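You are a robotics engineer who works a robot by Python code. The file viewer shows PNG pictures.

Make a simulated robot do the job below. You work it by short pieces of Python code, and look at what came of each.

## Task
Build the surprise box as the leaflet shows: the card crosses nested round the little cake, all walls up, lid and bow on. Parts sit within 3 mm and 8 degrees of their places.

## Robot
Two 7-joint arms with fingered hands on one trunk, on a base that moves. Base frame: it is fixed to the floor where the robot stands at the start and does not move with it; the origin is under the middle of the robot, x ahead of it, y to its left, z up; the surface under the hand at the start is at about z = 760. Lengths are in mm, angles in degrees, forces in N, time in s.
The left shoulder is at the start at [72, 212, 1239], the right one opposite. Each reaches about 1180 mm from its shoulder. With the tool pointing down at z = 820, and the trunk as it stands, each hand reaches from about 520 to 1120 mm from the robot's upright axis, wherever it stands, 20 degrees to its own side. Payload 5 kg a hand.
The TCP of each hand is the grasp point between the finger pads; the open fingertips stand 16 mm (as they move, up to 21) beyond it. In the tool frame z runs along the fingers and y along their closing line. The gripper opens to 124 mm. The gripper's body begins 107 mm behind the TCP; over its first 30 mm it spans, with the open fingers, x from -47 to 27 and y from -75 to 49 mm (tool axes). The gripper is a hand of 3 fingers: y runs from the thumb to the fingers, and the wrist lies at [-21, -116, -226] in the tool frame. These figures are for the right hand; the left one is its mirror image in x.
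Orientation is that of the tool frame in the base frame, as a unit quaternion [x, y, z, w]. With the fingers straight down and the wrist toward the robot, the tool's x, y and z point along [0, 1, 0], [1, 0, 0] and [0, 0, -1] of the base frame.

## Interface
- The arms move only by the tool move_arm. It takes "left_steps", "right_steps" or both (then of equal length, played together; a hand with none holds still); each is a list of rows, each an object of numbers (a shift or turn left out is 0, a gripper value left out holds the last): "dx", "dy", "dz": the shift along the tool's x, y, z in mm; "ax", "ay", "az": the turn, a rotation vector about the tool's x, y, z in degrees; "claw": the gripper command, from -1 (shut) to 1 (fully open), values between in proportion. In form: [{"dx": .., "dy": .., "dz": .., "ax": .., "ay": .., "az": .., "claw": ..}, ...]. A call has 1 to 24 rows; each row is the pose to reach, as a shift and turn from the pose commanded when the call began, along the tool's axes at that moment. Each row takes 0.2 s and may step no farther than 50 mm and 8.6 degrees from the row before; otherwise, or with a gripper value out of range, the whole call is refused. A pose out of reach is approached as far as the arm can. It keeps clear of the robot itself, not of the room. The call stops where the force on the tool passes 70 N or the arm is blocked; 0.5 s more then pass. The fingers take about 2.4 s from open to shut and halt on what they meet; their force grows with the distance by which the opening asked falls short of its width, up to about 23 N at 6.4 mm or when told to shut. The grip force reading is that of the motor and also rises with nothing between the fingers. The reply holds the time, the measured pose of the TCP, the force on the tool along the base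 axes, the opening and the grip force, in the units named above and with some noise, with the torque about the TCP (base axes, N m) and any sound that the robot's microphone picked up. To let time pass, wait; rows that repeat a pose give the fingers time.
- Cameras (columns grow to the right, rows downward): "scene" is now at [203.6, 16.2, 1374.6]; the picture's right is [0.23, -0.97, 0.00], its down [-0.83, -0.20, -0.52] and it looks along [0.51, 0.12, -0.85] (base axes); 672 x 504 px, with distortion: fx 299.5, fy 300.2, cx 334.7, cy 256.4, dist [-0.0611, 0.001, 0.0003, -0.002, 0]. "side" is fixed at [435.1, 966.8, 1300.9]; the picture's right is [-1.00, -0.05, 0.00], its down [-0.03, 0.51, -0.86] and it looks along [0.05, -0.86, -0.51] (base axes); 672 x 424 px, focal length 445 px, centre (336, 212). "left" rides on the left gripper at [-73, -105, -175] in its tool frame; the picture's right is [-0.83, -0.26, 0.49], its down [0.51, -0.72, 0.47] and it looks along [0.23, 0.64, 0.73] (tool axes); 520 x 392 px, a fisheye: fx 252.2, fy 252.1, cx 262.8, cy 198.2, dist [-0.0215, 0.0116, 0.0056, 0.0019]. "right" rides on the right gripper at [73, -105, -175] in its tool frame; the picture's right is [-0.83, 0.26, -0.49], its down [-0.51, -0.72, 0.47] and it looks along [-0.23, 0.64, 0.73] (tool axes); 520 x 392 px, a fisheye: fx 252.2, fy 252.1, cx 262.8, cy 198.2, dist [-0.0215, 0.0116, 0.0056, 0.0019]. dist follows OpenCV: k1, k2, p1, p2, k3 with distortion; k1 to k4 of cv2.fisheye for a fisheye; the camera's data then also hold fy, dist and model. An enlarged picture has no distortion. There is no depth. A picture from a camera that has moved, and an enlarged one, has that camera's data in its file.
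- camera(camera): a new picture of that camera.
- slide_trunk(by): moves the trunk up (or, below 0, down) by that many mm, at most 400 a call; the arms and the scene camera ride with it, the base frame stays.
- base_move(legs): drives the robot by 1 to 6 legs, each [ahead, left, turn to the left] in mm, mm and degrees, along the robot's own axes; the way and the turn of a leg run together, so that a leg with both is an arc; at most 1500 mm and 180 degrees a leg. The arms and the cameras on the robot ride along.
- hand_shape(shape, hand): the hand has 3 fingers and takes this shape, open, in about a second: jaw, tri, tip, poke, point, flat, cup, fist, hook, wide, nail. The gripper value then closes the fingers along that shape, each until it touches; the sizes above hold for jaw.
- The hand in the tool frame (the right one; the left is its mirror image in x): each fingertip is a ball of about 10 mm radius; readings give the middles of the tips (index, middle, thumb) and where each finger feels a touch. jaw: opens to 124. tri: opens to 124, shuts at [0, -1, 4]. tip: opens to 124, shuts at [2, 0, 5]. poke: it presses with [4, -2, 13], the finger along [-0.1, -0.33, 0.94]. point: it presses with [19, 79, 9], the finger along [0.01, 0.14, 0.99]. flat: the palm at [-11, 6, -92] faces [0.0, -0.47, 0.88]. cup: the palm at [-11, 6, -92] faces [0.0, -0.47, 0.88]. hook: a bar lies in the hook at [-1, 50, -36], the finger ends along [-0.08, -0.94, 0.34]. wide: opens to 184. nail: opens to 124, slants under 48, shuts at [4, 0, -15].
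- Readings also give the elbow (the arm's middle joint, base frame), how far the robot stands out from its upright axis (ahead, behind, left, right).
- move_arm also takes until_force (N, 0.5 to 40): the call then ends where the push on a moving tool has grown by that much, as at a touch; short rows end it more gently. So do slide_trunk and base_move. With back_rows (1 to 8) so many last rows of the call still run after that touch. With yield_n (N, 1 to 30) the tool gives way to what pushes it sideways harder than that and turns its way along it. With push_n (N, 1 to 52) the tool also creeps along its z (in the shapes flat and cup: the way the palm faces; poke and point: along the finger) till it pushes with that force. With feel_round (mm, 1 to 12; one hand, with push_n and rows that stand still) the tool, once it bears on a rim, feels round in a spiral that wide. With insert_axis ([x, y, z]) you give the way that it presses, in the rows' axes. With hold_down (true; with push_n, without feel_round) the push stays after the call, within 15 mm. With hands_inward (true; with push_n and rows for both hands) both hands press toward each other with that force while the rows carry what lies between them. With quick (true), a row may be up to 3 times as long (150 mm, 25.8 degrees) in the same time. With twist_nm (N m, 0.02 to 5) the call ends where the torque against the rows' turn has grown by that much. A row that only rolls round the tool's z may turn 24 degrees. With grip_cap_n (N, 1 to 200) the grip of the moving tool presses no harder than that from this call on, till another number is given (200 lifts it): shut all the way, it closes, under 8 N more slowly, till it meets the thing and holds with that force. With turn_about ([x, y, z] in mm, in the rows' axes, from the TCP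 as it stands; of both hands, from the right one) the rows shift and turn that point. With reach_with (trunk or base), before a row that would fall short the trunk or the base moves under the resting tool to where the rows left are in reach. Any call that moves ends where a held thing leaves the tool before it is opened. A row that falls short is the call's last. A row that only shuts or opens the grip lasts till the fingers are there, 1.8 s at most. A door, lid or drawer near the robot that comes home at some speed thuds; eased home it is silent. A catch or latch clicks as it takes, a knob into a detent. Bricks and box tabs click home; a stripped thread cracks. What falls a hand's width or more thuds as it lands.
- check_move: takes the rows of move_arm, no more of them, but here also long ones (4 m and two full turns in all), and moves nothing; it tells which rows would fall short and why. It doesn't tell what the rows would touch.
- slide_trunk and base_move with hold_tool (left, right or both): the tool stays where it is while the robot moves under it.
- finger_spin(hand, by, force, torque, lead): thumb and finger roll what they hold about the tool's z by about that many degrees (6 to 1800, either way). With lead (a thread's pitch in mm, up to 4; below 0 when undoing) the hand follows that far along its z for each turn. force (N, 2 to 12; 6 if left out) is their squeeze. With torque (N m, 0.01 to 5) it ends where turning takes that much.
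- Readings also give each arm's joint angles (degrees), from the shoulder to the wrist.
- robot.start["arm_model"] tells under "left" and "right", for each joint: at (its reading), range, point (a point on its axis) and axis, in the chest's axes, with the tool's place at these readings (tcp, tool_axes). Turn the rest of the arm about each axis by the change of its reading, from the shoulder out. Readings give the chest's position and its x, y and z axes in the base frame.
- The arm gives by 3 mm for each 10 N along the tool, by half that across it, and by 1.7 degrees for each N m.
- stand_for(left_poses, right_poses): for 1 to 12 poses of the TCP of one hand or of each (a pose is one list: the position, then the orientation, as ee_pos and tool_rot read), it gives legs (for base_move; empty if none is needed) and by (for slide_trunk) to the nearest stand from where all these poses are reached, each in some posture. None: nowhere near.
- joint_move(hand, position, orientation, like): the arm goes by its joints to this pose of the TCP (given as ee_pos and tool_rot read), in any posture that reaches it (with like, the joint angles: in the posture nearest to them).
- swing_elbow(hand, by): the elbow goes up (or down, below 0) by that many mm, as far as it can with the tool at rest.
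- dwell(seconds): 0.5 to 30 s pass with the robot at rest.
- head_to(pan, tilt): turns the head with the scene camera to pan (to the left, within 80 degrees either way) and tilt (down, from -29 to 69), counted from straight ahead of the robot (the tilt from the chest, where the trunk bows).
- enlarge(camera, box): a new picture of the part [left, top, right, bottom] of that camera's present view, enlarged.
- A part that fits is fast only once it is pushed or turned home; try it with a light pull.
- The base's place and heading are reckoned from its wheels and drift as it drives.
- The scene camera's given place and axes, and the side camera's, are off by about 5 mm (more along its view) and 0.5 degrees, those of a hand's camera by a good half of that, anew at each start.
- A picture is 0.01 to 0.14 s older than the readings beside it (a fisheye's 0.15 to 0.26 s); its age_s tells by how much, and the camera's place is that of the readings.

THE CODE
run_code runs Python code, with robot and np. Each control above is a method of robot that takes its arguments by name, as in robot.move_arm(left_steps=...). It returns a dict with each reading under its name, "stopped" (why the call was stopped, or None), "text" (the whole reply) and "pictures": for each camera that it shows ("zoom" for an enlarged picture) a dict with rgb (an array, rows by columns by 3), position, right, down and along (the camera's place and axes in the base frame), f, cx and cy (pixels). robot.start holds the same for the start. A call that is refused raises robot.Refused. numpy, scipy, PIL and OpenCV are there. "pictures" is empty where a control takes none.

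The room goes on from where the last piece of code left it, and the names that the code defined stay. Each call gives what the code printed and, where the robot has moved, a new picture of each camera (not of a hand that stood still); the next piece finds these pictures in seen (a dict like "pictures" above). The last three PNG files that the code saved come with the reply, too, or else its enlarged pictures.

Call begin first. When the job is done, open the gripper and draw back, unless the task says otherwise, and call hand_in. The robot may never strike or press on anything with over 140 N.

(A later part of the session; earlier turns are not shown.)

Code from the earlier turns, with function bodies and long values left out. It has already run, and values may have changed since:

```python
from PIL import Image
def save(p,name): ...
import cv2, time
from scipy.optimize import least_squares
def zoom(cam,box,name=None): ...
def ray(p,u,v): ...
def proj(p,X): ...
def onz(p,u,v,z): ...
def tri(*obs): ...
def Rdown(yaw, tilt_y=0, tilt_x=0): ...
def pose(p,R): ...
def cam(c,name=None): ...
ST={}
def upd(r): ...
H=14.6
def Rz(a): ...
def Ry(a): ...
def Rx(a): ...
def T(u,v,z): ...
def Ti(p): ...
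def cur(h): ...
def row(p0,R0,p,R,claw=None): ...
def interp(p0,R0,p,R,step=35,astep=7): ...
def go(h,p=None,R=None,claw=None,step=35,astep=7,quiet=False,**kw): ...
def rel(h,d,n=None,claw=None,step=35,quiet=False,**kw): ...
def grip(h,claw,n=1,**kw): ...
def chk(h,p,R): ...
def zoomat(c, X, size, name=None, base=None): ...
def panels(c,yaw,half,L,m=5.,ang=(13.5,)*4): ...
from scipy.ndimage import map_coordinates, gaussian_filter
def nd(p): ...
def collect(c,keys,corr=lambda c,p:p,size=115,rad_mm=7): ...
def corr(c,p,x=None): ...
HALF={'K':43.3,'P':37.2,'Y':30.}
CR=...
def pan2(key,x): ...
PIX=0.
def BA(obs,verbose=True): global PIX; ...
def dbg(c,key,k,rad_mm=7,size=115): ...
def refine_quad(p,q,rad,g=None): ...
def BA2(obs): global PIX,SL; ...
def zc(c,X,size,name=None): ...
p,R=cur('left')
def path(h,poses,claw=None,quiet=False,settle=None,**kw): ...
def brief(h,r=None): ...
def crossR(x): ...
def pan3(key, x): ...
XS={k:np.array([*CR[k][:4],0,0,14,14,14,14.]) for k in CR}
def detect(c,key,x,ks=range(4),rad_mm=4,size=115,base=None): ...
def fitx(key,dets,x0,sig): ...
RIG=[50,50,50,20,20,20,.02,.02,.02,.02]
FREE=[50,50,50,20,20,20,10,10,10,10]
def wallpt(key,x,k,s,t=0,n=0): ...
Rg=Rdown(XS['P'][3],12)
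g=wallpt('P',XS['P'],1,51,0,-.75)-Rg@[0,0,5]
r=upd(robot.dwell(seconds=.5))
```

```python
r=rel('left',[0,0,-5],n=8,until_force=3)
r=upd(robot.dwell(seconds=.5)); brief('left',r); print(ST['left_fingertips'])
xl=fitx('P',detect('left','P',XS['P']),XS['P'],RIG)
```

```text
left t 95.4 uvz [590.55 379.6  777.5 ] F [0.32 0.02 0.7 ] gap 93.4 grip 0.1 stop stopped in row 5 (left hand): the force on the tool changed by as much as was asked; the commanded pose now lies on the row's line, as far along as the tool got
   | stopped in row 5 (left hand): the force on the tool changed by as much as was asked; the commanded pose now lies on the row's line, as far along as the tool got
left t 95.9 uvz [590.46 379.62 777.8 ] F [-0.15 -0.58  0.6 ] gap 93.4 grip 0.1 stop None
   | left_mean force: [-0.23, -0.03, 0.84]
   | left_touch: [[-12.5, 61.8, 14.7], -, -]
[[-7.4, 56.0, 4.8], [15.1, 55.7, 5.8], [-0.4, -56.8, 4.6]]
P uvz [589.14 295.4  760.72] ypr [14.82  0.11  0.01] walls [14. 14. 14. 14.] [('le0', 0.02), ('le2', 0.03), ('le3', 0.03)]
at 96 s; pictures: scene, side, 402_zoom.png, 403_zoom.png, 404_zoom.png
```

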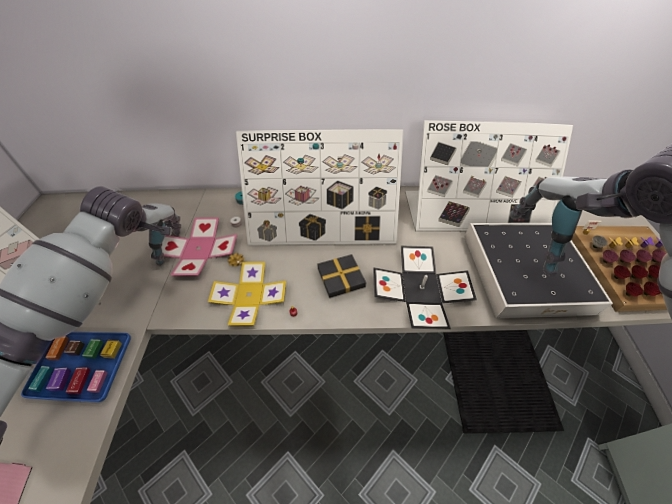

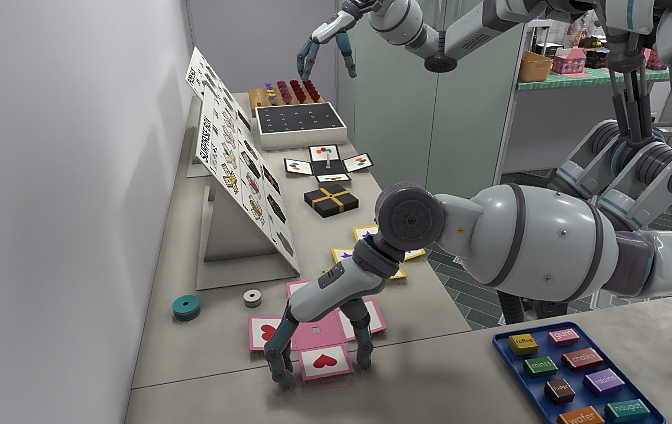

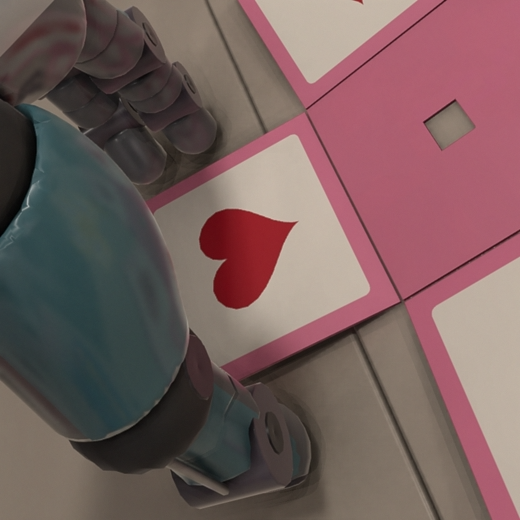

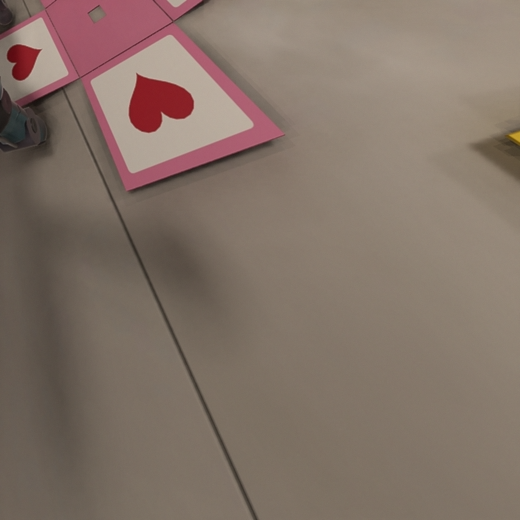

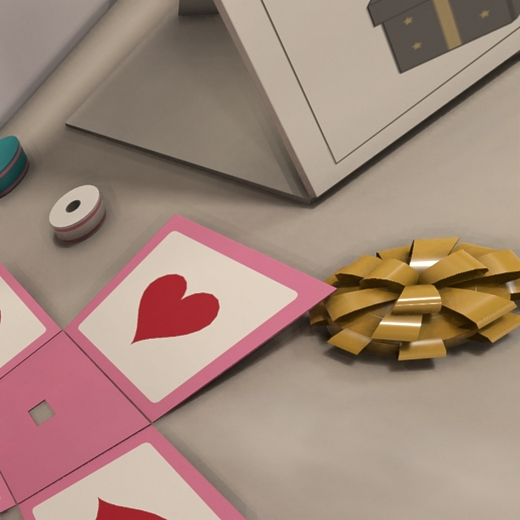

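```python
def cl(w): return float(np.clip(w/62-1,-1,1))
r=rel('left',[0,0,.6])
r=grip('left',cl(60),3,grip_cap_n=7); print(ST['left_fingertips'])
xl=fitx('P',detect('left','P',XS['P']),XS['P'],FREE)
zc('side',g,160,'a.png'); zc('left',g,150,'b.png');
```

```text
left t 96.9 uvz [590.34 379.55 777.9 ] F [-0.51 -0.38 -0.2 ] gap 93.4 grip 0.0 stop None
   | left_mean force: [0.0, -0.07, 0.7]
   | left_touch: [[-12.8, 62.4, 15.1], -, -]
left t 98.4 uvz [590.8  380.15 778.7 ] F [0.05 0.19 2.3 ] gap 69.9 grip 6.9 stop None
   | left_mean force: [0.06, -0.06, 1.81]
   | left_touch: [[-9.6, 40.6, 10.2], [15.7, 35.9, 5.5], [0.2, -37.2, 6.0]]
[[-7.5, 43.8, 4.6], [16.3, 44.2, 5.1], [0.4, -46.0, 4.8]]
P uvz [589.31 295.69 760.96] ypr [15.06 -0.32 -0.01] walls [14.   14.   14.04 13.93] [('le0', 0.02), ('le2', 0.04), ('le3', 0.04)]
at 98 s; pictures: scene, left, side, a.png, b.png
```

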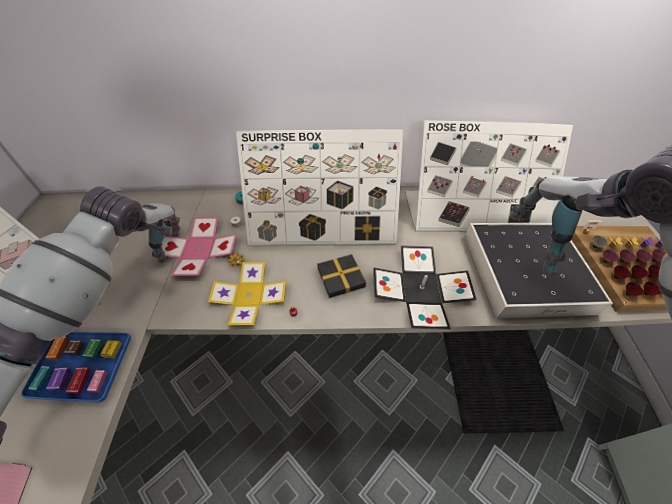

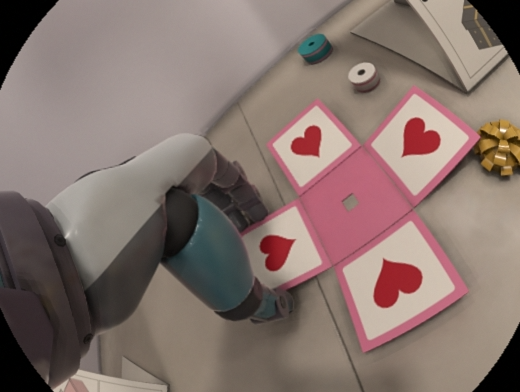

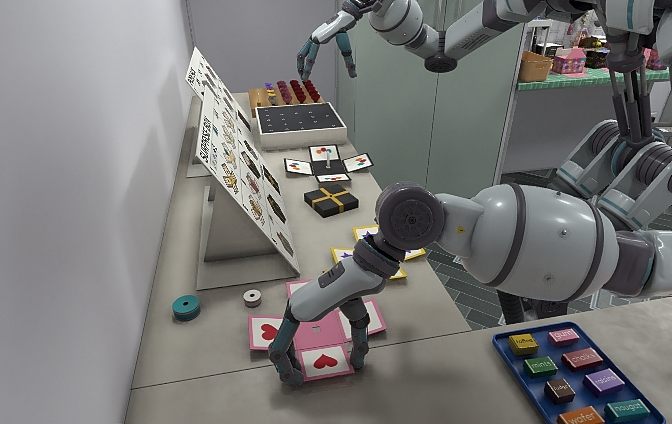

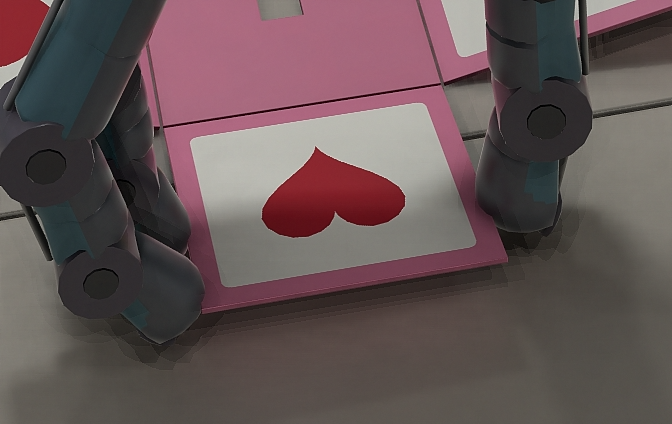

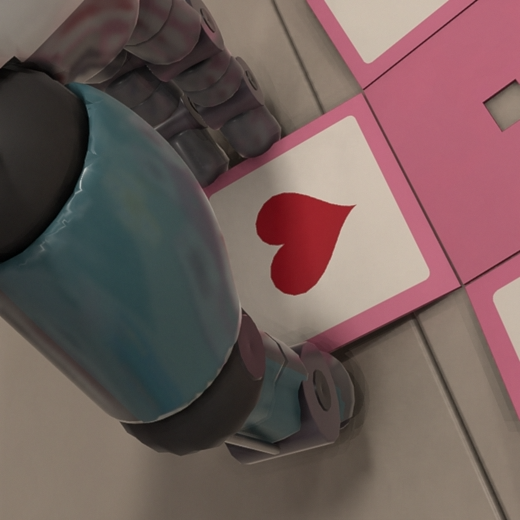

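```python
r=rel('left',[0,0,10],n=5); print(ST['left_fingertips'])
x0=xl.copy(); x0[2]+=5
d=detect('left','P',x0,rad_mm=7)+detect('scene','P',x0,rad_mm=7)+detect('side','P',x0,rad_mm=7)
xl=fitx('P',d,x0,FREE)
zc('side',x0[:3],380,'a.png');
```

```text
left t 99.6 uvz [589.59 379.85 781.6 ] F [0.27 0.24 0.2 ] gap 59.2 grip 0.0 stop stopped in row 4 (left hand): the held thing left the tool; the commanded pose is now the measured one
   | stopped in row 4 (left hand): the held thing left the tool; the commanded pose is now the measured one
[[-7.2, 39.0, 5.7], [15.2, 40.3, 4.7], [-0.2, -40.6, 3.5]]
P uvz [588.06 294.69 760.23] ypr [15.98 -0.12  0.39] walls [14.   14.   14.13 12.81] [('le2', 0.72), ('le3', 0.31), ('sc2', 0.19), ('sc3', 0.42)]
at 100 s; pictures: scene, left, side, a.png
```

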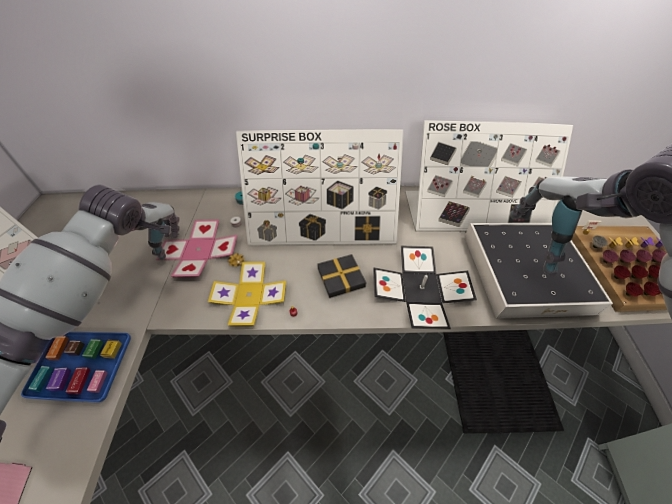

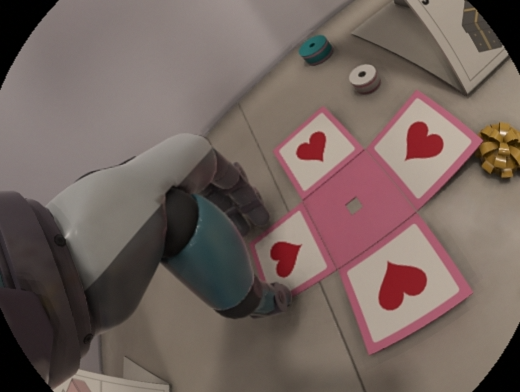

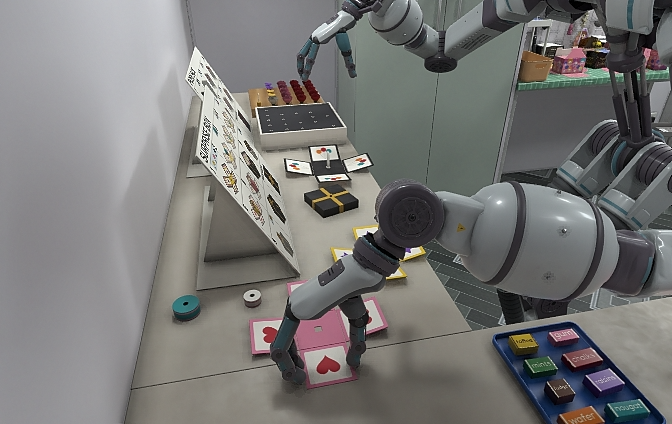

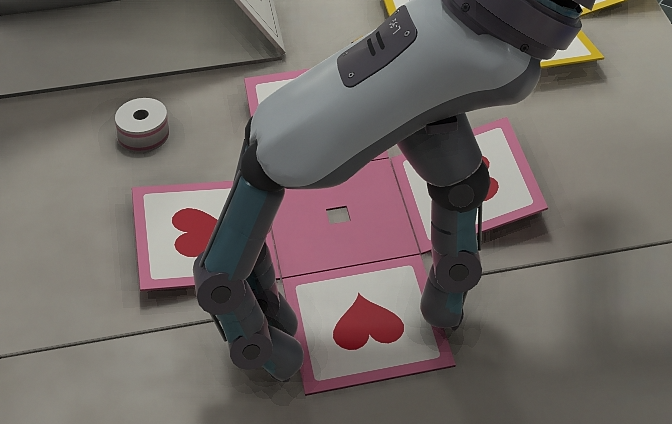

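```python
r=rel('left',[0,0,45],claw=cl(93))
def detect_any(c,key,x,k,angs,rad_mm=4,size=125):
    # try several wall angles on a single zoom
    b=corr(c,cam(c)); Hh,W=b['rgb'].shape[:2]; xx=x.copy(); xx[6+k]=np.mean(angs); X=pan3(key,xx)[k].mean(0)
    z=corr(c,zoomat(c,X,size*W/Hh,base=b)); g=gaussian_filter(z['rgb'][:,:,1:].min(2).astype(float),0.7)
    for a in angs:
        xx[6+k]=a; Q=pan3(key,xx)[k]; q=refine_quad(z,proj(z,Q)-PIX,rad_mm*z['f']/((X-b['position'])@b['along']),g)
        if q is not None: return [(c,z,k,q+PIX)]
    return []
x0=xl.copy()
d=sum([detect_any(c,'P',x0,k,[14,7,0,-3]) for c in('left','scene','side') for k in range(4)],[])
xl=fitx('P',[a for a in d if a[0]=='left'],x0,FREE)
xs=fitx('P',[a for a in d if a[0]!='left'],x0,FREE)
zc('side',x0[:3],380,'a.png');
```

```text
left t 100.5 uvz [590.39 378.19 826.3 ] F [-0.41  0.42  0.  ] gap 93.4 grip 0.0 stop None
   | left_mean force: [0.0, -0.11, -0.23]
P uvz [588.17 293.47 759.64] ypr [15.83  0.16  0.05] walls [ 7.59 -0.33 14.2  12.81] [('le0', 0.04), ('le1', 0.06), ('le2', 0.05), ('le3', 0.03)]
P uvz [587.88 293.9  760.65] ypr [15.82 -0.04  0.15] walls [ 7.54 -0.18 14.16 12.94] [('sc0', 0.08), ('sc1', 0.08), ('sc2', 0.07), ('sc3', 0.04), ('si1', 0.06)]
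at 101 s; pictures: scene, left, side, a.png
```

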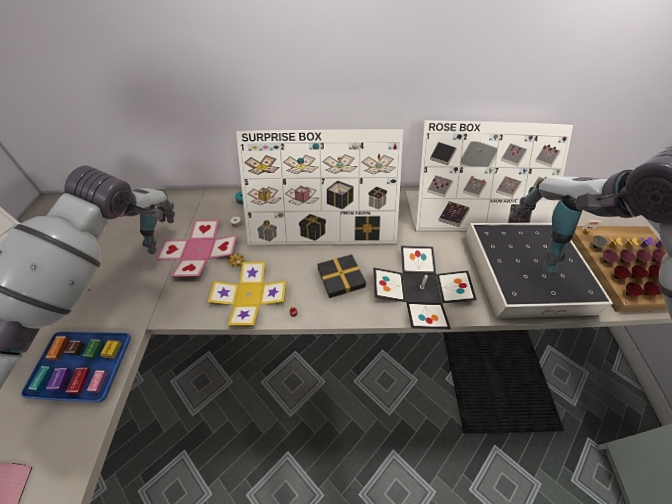

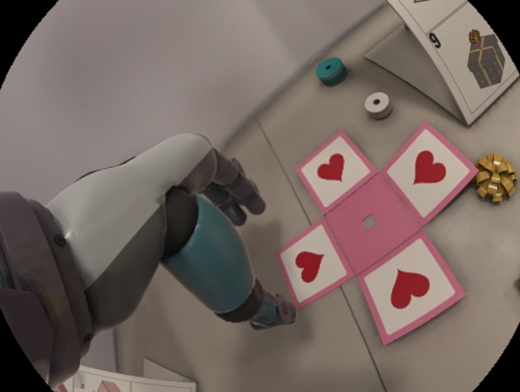

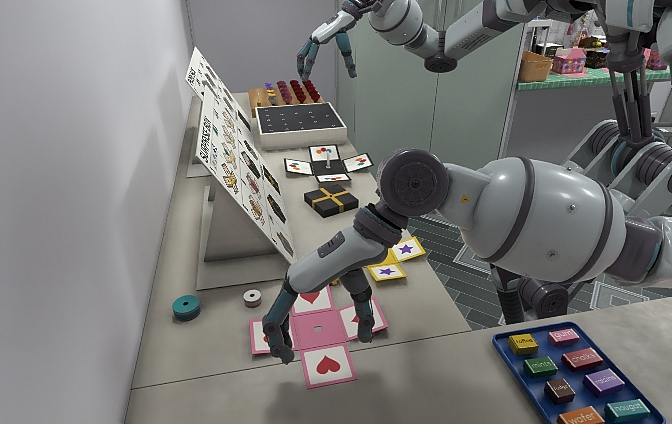

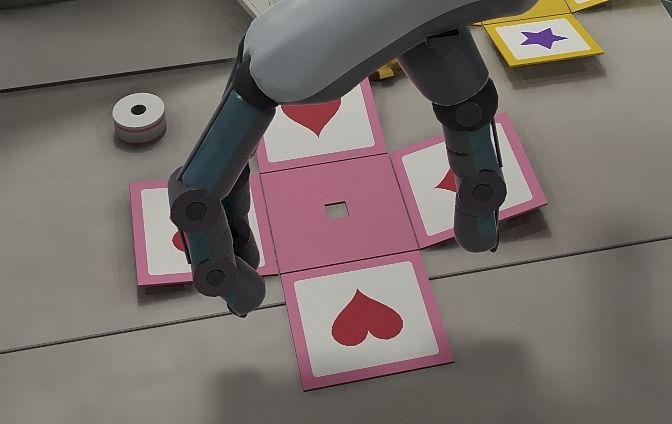

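```python
XS['P']=xs.copy()
go('left',T(520,330,960),Rdown(H),quiet=True)
ims=[]
def shape(h,s): 
    r=upd(robot.hand_shape(shape=s,hand=h)); print(s,ST[h+'_finger_gap'],ST[h+'_fingertips'])
def snap(h='left',size=330):
    p,R=cur(h); ims.append(zc('side',p+R@[0,0,-40],size)['rgb'][:,100:572])
for s,ws in [('jaw',[124,20]),('tip',[60,0]),('nail',[30]),('poke',[None]),('wide',[124]),('point',[None])]:
    shape('left',s)
    for w in ws:
        if w is not None: upd(robot.move_arm(left_steps=[dict(claw=cl(w))]*3)); print('  ',w,ST['left_finger_gap'],ST['left_fingertips'])
        snap()
Image.fromarray(np.vstack([np.hstack(ims[:2]),np.hstack(ims[2:4])])).save('a.png')
Image.fromarray(np.vstack([np.hstack(ims[4:6]),np.hstack(ims[6:8])])).save('b.png')
shape('left','jaw')
```

```text
off by 2.6 0.2
jaw 120.0 [[-7.3, 69.9, 4.1], [15.5, 71.3, 5.2], [-0.6, -72.3, 2.3]]
   124 121.6 [[-7.8, 70.4, 3.7], [15.7, 71.6, 4.0], [-0.6, -72.3, 2.3]]
   20 20.9 [[-8.0, 19.9, 5.2], [16.5, 19.7, 4.9], [0.1, -20.0, 3.2]]
tip 110.3 [[-1.6, 69.0, 4.7], [12.8, -4.4, -52.8], [0.0, -70.1, 2.7]]
   60 60.1 [[0.1, 38.7, 5.1], [13.3, -4.2, -56.7], [-0.4, -41.1, 3.4]]
   0 0.2 [[-4.3, 5.6, 5.3], [12.7, -4.7, -63.0], [-1.3, -9.6, 2.5]]
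nail 113.4 [[-0.1, 64.2, 4.3], [12.8, -4.3, -57.5], [-0.2, -68.3, 3.0]]
   30 30.6 [[-3.5, 25.5, -14.4], [13.4, -3.9, -57.2], [-2.8, -26.8, -17.5]]
poke 0.1 [[-3.0, 8.3, 6.1], [12.8, -4.1, -53.0], [-15.9, -1.6, -42.8]]
wide 175.0 [[-7.9, 96.7, -14.5], [15.0, 97.8, -15.1], [-2.4, -101.0, -15.6]]
   124 184.0 [[-8.9, 100.4, -18.9], [15.9, 100.8, -18.4], [0.1, -102.0, -19.8]]
point 0.0 [[-19.7, 81.6, -1.6], [13.4, -9.0, -66.2], [-23.8, 39.3, -31.7]]
jaw 113.3 [[-7.3, 64.5, 5.9], [14.7, 61.6, 5.3], [-2.0, -67.7, 3.8]]
at 123 s; pictures: scene, left, side, a.png, b.png
```

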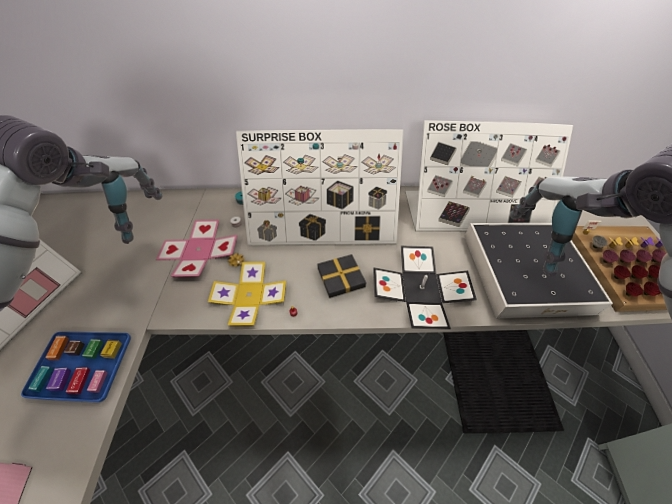

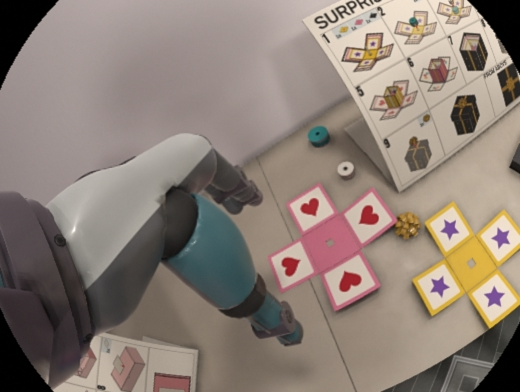

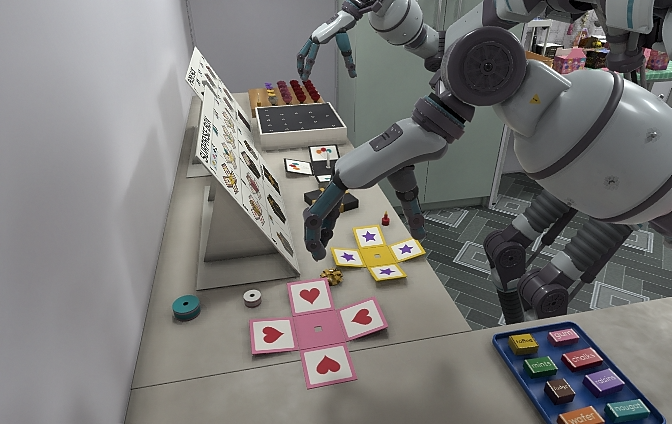

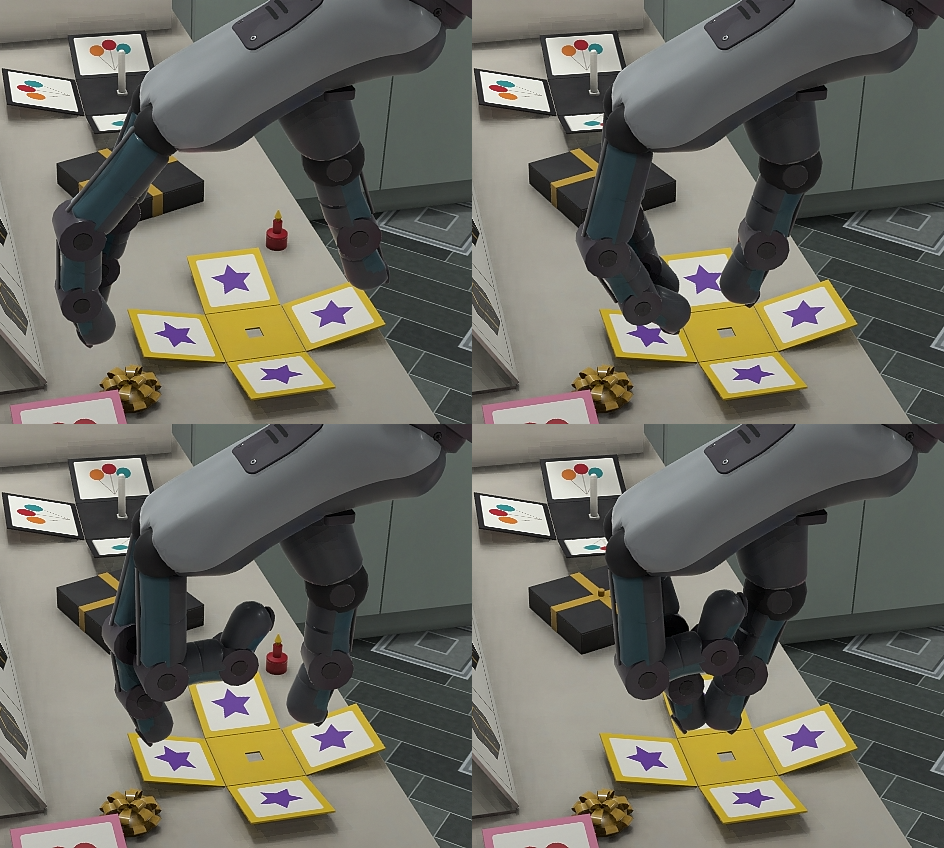

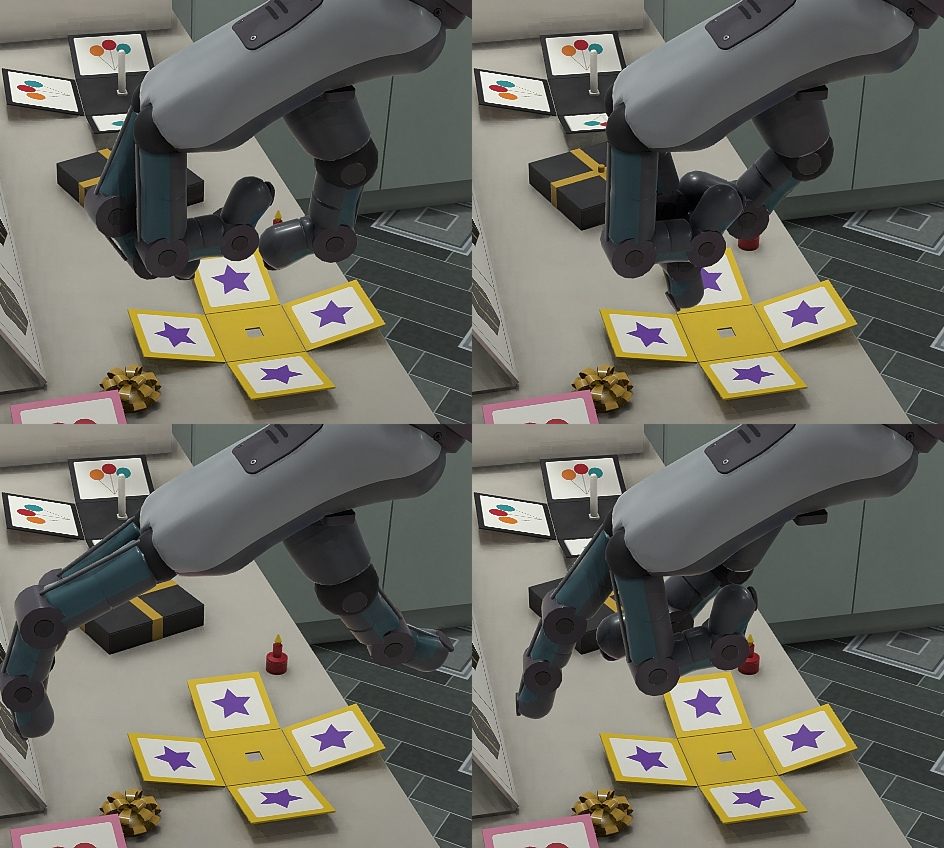

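```python
def tips(h): return np.array(ST[h+'_fingertips'])
def tipw(h): p,R=cur(h); return p+tips(h)@R.T
def wp(key,x,k,ang,s,n=0,t=0):
    xx=np.array(x,float); xx[6+k]=ang; return wallpt(key,xx,k,s,t,n)
def dh(key,x,k,d,hh,t=0): return x[:3]+Rz(x[3]+90*k)@np.array([HALF[key]+d,t,hh])
x=XS['P'].copy(); x[4:6]=0
Rs=Rdown(x[3],0,-25)
go('left',T(480,295,880),Rs,claw=cl(70)); grip('left',cl(70),3); th=tips('left')[2]; print(tips('left'),ST['left_elbow'])
go('left',dh('P',x,2,88,25)-Rs@th,Rs); print(ST['left_elbow'])
xl=fitx('P',detect('left','P',x),x,FREE); print(Ti(tipw('left')[2]))
zc('side',dh('P',x,2,50,10),260,'a.png');
```

```text
left t 127.1 uvz [480.71 293.92 880.7 ] F [ 0.89 -0.54  0.2 ] gap 68.0 grip 0.1 stop None
   | left_mean force: [-0.1, -0.3, 0.12]
left t 127.8 uvz [481.   293.84 880.5 ] F [0.17 0.27 0.  ] gap 69.4 grip 0.1 stop None
   | left_mean force: [-0.45, -0.22, -0.06]
[[ -7.8  44.3   5. ]
 [ 15.   43.9   5.9]
 [ -0.2 -46.6   4.2]] [-226.9, 409.0, 892.6]
left t 128.9 uvz [503.71 291.75 809.7 ] F [-0.25 -0.56  0.4 ] gap 69.5 grip 0.1 stop None
   | left_mean force: [0.02, -0.33, -0.09]
[-215.8, 378.3, 866.7]
P uvz [587.65 294.18 761.  ] ypr [15.83 -0.08  0.11] walls [ 7.54 -0.18 14.16 12.91] [('le3', 0.0)]
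[463.29 290.73 786.14]
at 129 s; pictures: scene, left, side, a.png
```

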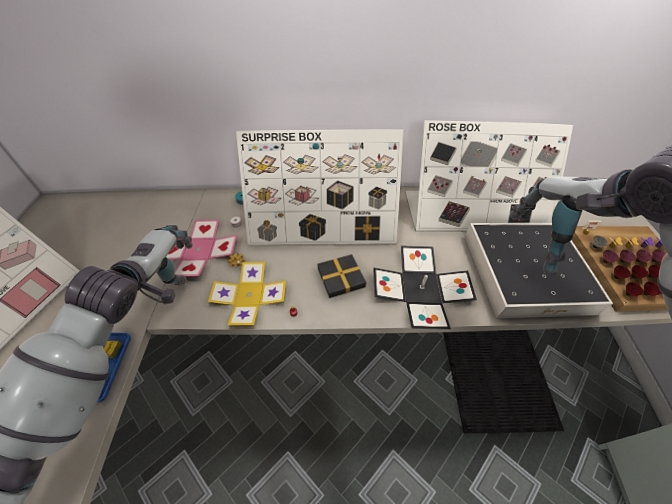

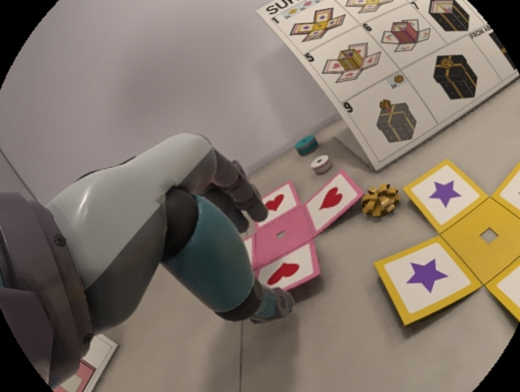

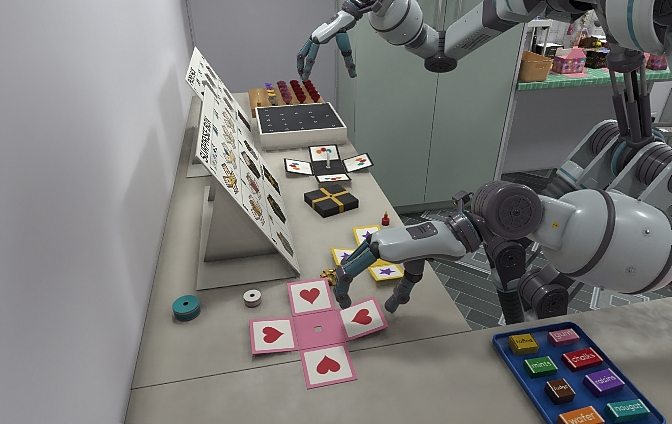

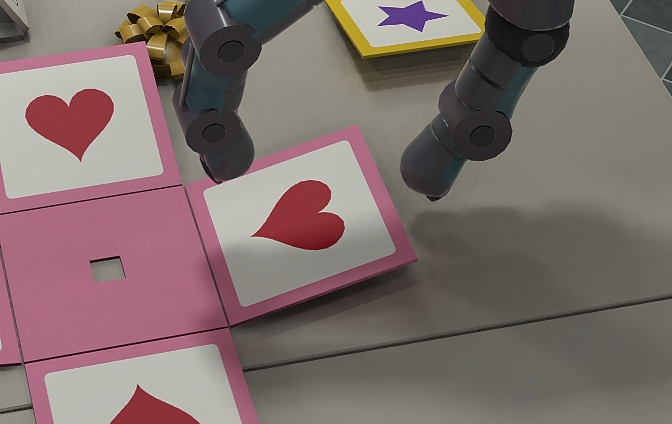

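```python
r=upd(robot.swing_elbow(hand='left',by=110)); brief('left',r); print(ST['left_elbow'])
th=tips('left')[2]
go('left',dh('P',x,2,88,18)-Rs@th,Rs,quiet=True)
r=rel('left',[0,0,-10],n=12,until_force=2.5); print(Ti(tipw('left')[2]),ST['left_elbow'])
```

```text
left t 130.3 uvz [503.44 291.51 809.4 ] F [-0.07  0.53 -0.4 ] gap 69.5 grip 0.0 stop None
[-217.1, 477.3, 971.9]
left t 133.4 uvz [502.03 291.67 796.4 ] F [ 0.1  -0.03  0.8 ] gap 69.1 grip 0.0 stop stopped in row 9 (left hand): the force on the tool changed by as much as was asked; the commanded pose now lies on the row's line, as far along as the tool got
   | stopped in row 9 (left hand): the force on the tool changed by as much as was asked; the commanded pose now lies on the row's line, as far along as the tool got
[461.6  290.6  772.88] [-223.6, 470.9, 961.5]
at 133 s; pictures: scene, left, side
```

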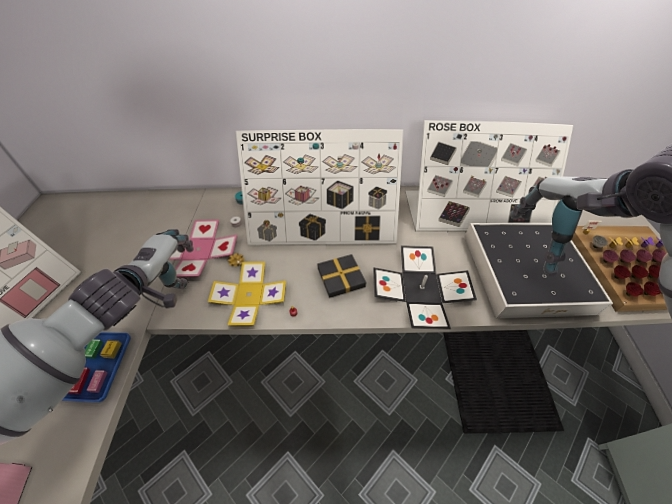

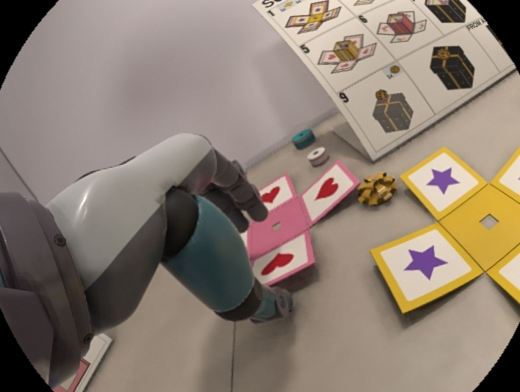

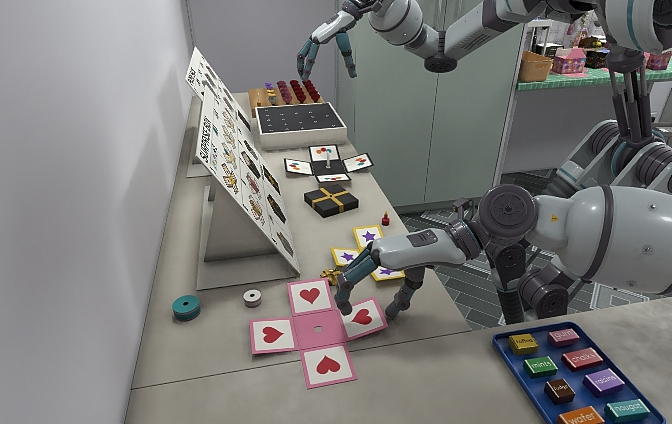

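```python
P=[(dh('P',x,2,d,hh)-Rs@th,Rs) for d,hh in [(87,13.2),(84,13.2),(81,13.2),(79,13.2),(77.5,13.5),(76,14.5),(74.5,16),(73.5,18),(72.5,20)]]
r=path('left',P); print(Ti(tipw('left')[2]))
zc('side',dh('P',x,2,20,10),300,'a.png')
d=sum([detect_any('side','P',x,k,[x[6+k],x[6+k]+5,x[6+k]+10]) for k in range(4)],[]); xs=fitx('P',d,x,FREE)
```

```text
left t 135.6 uvz [516.99 295.53 804.7 ] F [-0.42 -0.41  1.1 ] gap 69.2 grip 0.1 stop None
   | left_mean force: [0.06, -0.39, 0.09]
[476.48 294.64 781.3 ]
P uvz [587.88 293.9  760.65] ypr [15.82  0.    0.  ] walls [ 7.54 -0.18 14.16 12.94] []
at 136 s; pictures: scene, left, side, a.png
```

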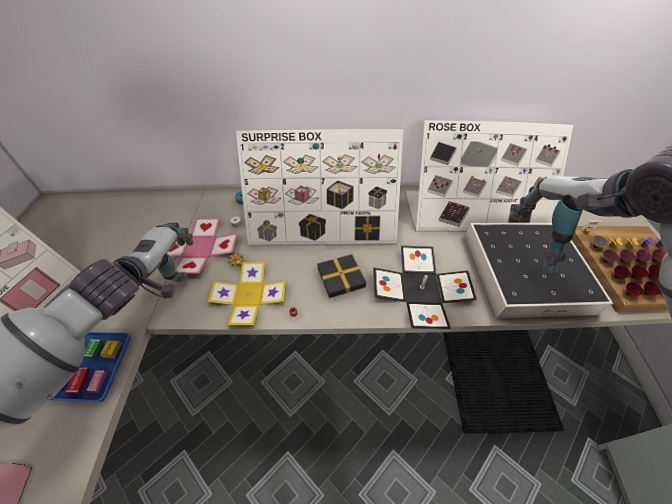

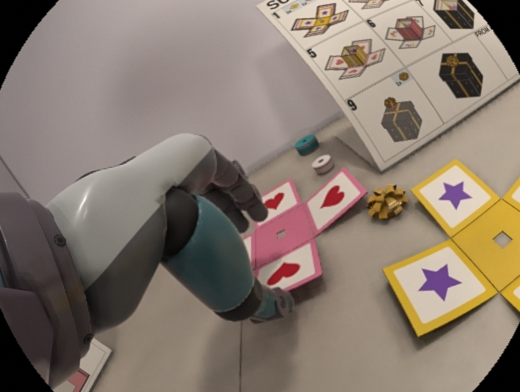

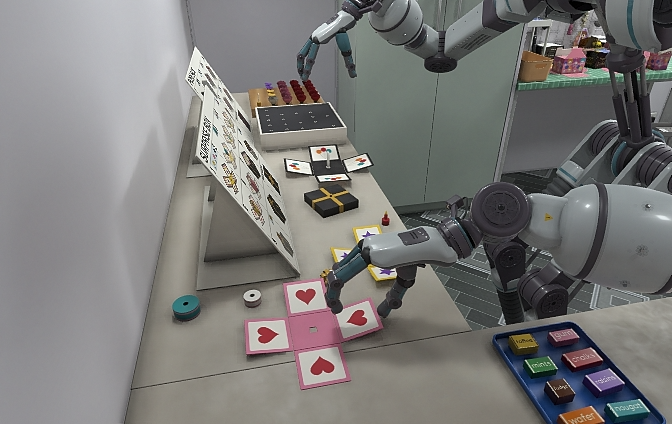

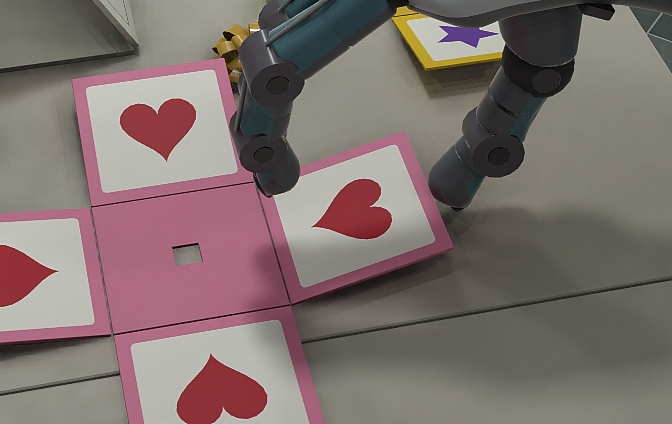

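```python
def find_panel(c,key,x,k,b=None,size=150,maxoff=28,ang=None):
    b=b or corr(c,cam(c)); Hh,W=b['rgb'].shape[:2]; xx=np.array(x,float)
    if ang is not None: xx[6+k]=ang
    Q=pan3(key,xx)[k]; X=Q.mean(0); dv=X-b['position']
    if dv@b['along']/np.linalg.norm(dv)<.5: return []
    uv=proj(b,X)[0]
    if uv.min()<8 or uv[0]>W-8 or uv[1]>Hh-8: return []
    z=corr(c,zoomat(c,X,size*W/Hh,base=b)); g=gaussian_filter(z['rgb'][:,:,1:].min(2).astype(float),0.7)
    q0=proj(z,Q)-PIX; sc=z['f']/(dv@b['along'])
    m=np.zeros(g.shape,np.uint8); cv2.fillPoly(m,[q0.round().astype(np.int32)],1)
    if m.sum()<200: return []
    wh=np.percentile(g[m>0],85); A0=m.sum()
    rgb=z['rgb'].astype(float); sat=(rgb.max(2)-rgb.min(2))/(rgb.max(2)+1)
    for th in (.85,.75,.92,.65):
        bw=((g>wh*th)&(sat<.22)).astype(np.uint8); bw=cv2.morphologyEx(bw,cv2.MORPH_OPEN,np.ones((2,2),np.uint8))
        cs,_=cv2.findContours(bw,cv2.RETR_LIST,cv2.CHAIN_APPROX_NONE); cand=[]
        for cc in cs:
            hl=cv2.convexHull(cc); A=cv2.contourArea(hl)
            if not .45*A0<A<1.8*A0: continue
            ap=cv2.approxPolyDP(hl,.04*cv2.arcLength(hl,True),True)[:,0].astype(float)
            if len(ap)!=4: continue
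            opts=[np.roll(a,i,0) for a in(ap,ap[::-1]) for i in range(4)]
            q=min(opts,key=lambda a:np.abs((a-a.mean(0))-(q0-q0.mean(0))).sum()); off=np.linalg.norm(q.mean(0)-q0.mean(0))/sc
            if off<maxoff: cand.append((off,q))
        for off,q in sorted(cand,key=lambda a:a[0]):
            q=refine_quad(z,q,max(4,2.5*sc),g)
            if q is not None: return [(c,z,k,q+PIX)]
    q=refine_quad(z,q0,4*sc,g)
    return [(c,z,k,q+PIX)] if q is not None else []
def meas(key,x,cs=('scene','side'),ks=range(4),sig=FREE,**kw):
    d=[]
    for c in cs:
        b=corr(c,cam(c))
        for k in ks: d+=find_panel(c,key,x,k,b,**kw)
    return fitx(key,d,np.array(x,float),sig)
xs=meas('P',x); print(Ti(wallpt('P',xs,2,72)),Ti(tipw('left')[2]))
zc('left',tipw('left')[2],90,'a.png');zc('side',tipw('left')[2],90,'b.png');
```

```text
P uvz [595.95 293.59 760.67] ypr [15.22 -0.04  0.02] walls [ 7.54 -0.19 14.16 12.74] [('sc0', 0.08), ('sc3', 0.04), ('si0', 0.09), ('si1', 0.06), ('si3', 0.05)]
[488.13 292.4  778.21] [476.48 294.64 781.3 ]
at 136 s; pictures: a.png, b.png
```

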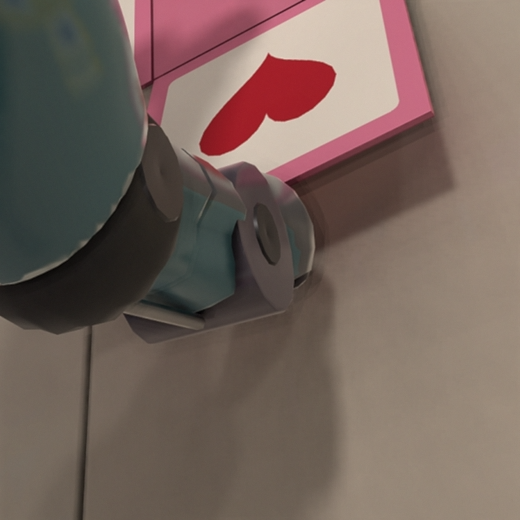

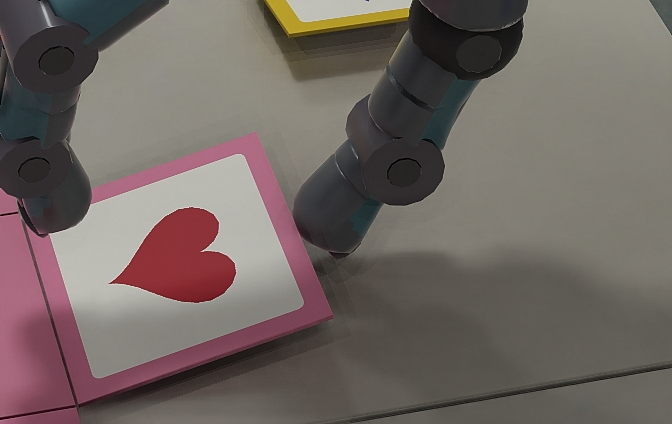

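```python
XS['P']=xs.copy(); x=xs.copy(); x[4:6]=0
rel('left',T(-8,0,0),quiet=True); rel('left',[0,0,25],quiet=True)
R3=Rdown(x[3],0,3)
go('left',dh('P',x,2,35,55),R3,claw=cl(78)); grip('left',cl(78),2); tp=tips('left'); print(tp)
fm=tp[:2].mean(0)*[0,1,1]
go('left',dh('P',x,2,-13,20)-R3@fm,R3)
xl=meas('P',x,cs=('left',)); print(Ti(tipw('left').T).T if 0 else np.array([Ti(a) for a in tipw('left')]),Ti(wallpt('P',xl,2,72)))
zc('side',dh('P',x,2,30,10),220,'a.png');
```

```text
left t 138.6 uvz [521.86 293.22 815.2 ] F [0.42 1.23 0.3 ] gap 76.4 grip 0.0 stop None
   | left_mean force: [0.2, 0.12, -0.5]
left t 139.1 uvz [522.28 293.22 814.9 ] F [0.27 0.24 0.1 ] gap 76.4 grip 0.2 stop None
   | left_mean force: [-0.1, 0.07, 0.01]
[[ -7.7  48.3   5.6]
 [ 14.7  47.7   3.4]
 [ -0.1 -48.6   4.2]]
left t 139.9 uvz [524.44 293.59 787.8 ] F [-0.51  0.03  1.2 ] gap 76.4 grip 0.1 stop None
   | left_mean force: [0.36, 0.62, -0.72]
P uvz [595.63 293.47 760.48] ypr [15.19 -0.14 -0.04] walls [ 7.54 -0.19 14.16 12.76] [('le3', 0.0)]
[[572.42 286.4  779.45]
 [571.71 308.79 781.72]
 [475.68 292.98 786.37]] [487.78 292.36 777.83]
at 140 s; pictures: scene, left, side, a.png
```

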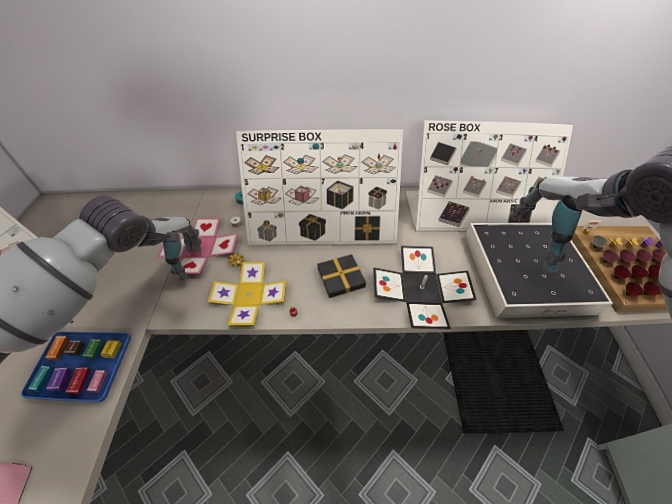

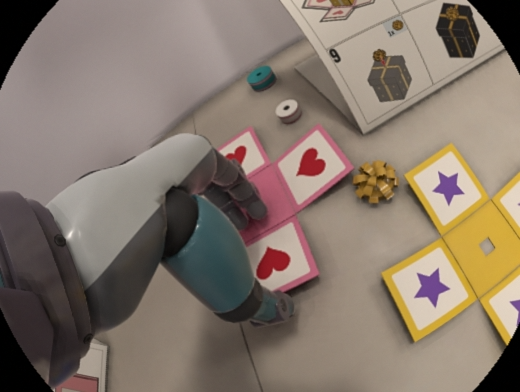

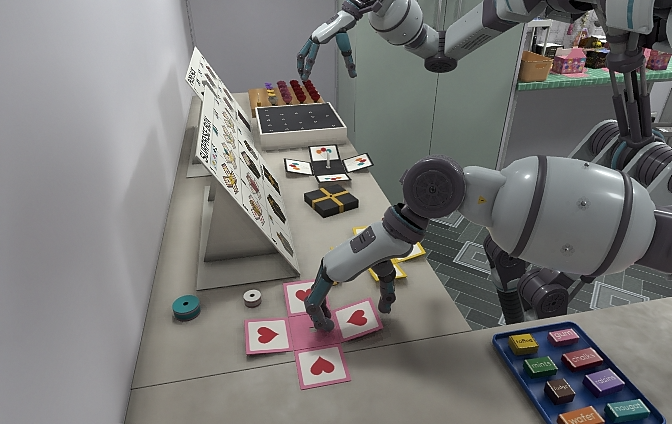

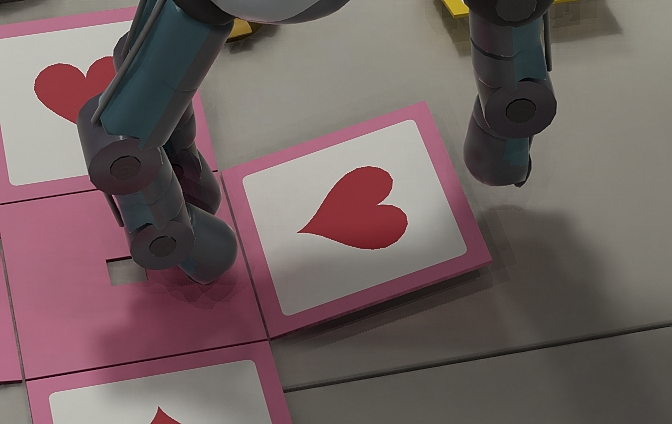

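```python
rel('left',T(-1.5,0,-4),quiet=True)
r=rel('left',[0,0,-9],n=9,until_force=3)
r=grip('left',cl(78),4,push_n=4)
r=grip('left',cl(50),2,push_n=4,grip_cap_n=2.5); print(np.array([Ti(a) for a in tipw('left')]))
zc('side',dh('P',x,2,30,10),220,'a.png');
```

```text
left t 142.7 uvz [521.59 292.98 780.8 ] F [0.53 0.07 0.4 ] gap 77.4 grip 0.1 stop stopped in row 8 (left hand): the force on the tool changed by as much as was asked; the commanded pose now lies on the row's line, as far along as the tool got
   | stopped in row 8 (left hand): the force on the tool changed by as much as was asked; the commanded pose now lies on the row's line, as far along as the tool got
left t 143.6 uvz [523.28 293.89 780.5 ] F [-0.39  0.1   3.9 ] gap 77.3 grip 0.0 stop None
   | left_mean force: [-0.14, 0.25, 3.2]
   | left_touch: [-, [12.1, 47.3, 16.5], -]
left t 144.7 uvz [523.27 293.06 778.4 ] F [-0.54 -0.48  3.7 ] gap 60.7 grip 2.6 stop None
   | left_mean force: [0.01, 0.28, 2.9]
   | left_touch: [[-13.5, 39.1, 15.7], -, [0.3, -34.6, 1.8]]
[[560.54 286.14 771.29]
 [559.71 308.54 771.48]
 [477.46 292.47 777.13]]
at 145 s; pictures: scene, left, side, a.png
```

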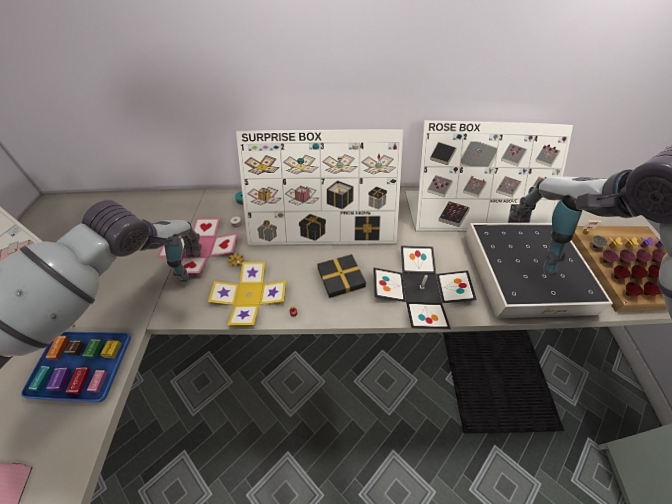

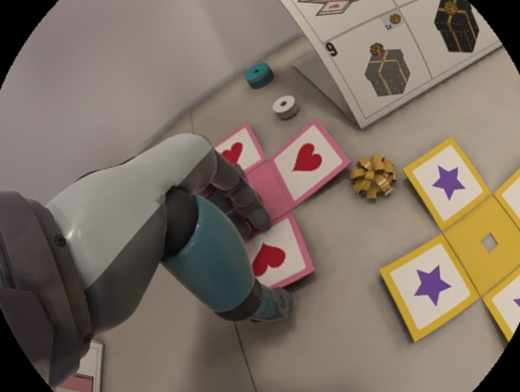

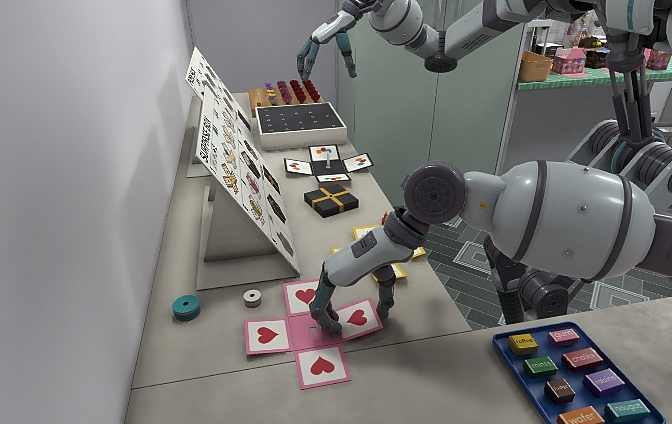

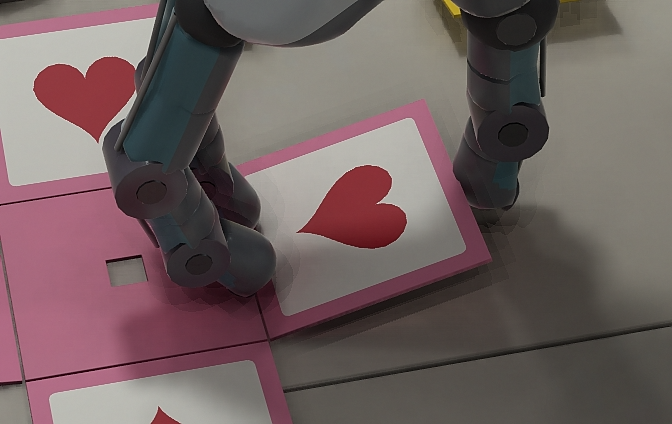

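```python
def tiltabout(h,piv,ang,n,extra={},**kw):
    rows=[dict(ax=ang*k/n,**{a:b*k/n for a,b in extra.items()}) for k in range(1,n+1)]
    r=upd(robot.move_arm(**{h+'_steps':rows+[rows[-1]]},turn_about=[float(a) for a in piv],**kw)); brief(h,r); return r
tp=tips('left'); fm=tp[:2].mean(0)*[0,1,1]
tiltabout('left',fm,10,6,push_n=3.5); print(np.array([Ti(a) for a in tipw('left')]))
zc('side',dh('P',x,2,30,10),220,'a.png');
xs=meas('P',x,cs=('side',))
```

```text
left t 146.3 uvz [526.63 292.08 784.8 ] F [0.32 0.43 4.4 ] gap 58.4 grip 2.8 stop None
   | left_touch: [[-13.1, 36.5, 15.3], [16.7, 34.1, 14.7], [-0.5, -35.3, 0.8]]
[[558.97 284.36 771.96]
 [561.26 307.59 771.54]
 [482.96 290.96 790.74]]
P uvz [595.48 293.34 759.66] ypr [15.98  0.02 -0.06] walls [ 7.57 -0.19 14.16 12.74] [('si0', 0.0)]
at 146 s; pictures: scene, left, side, a.png
```

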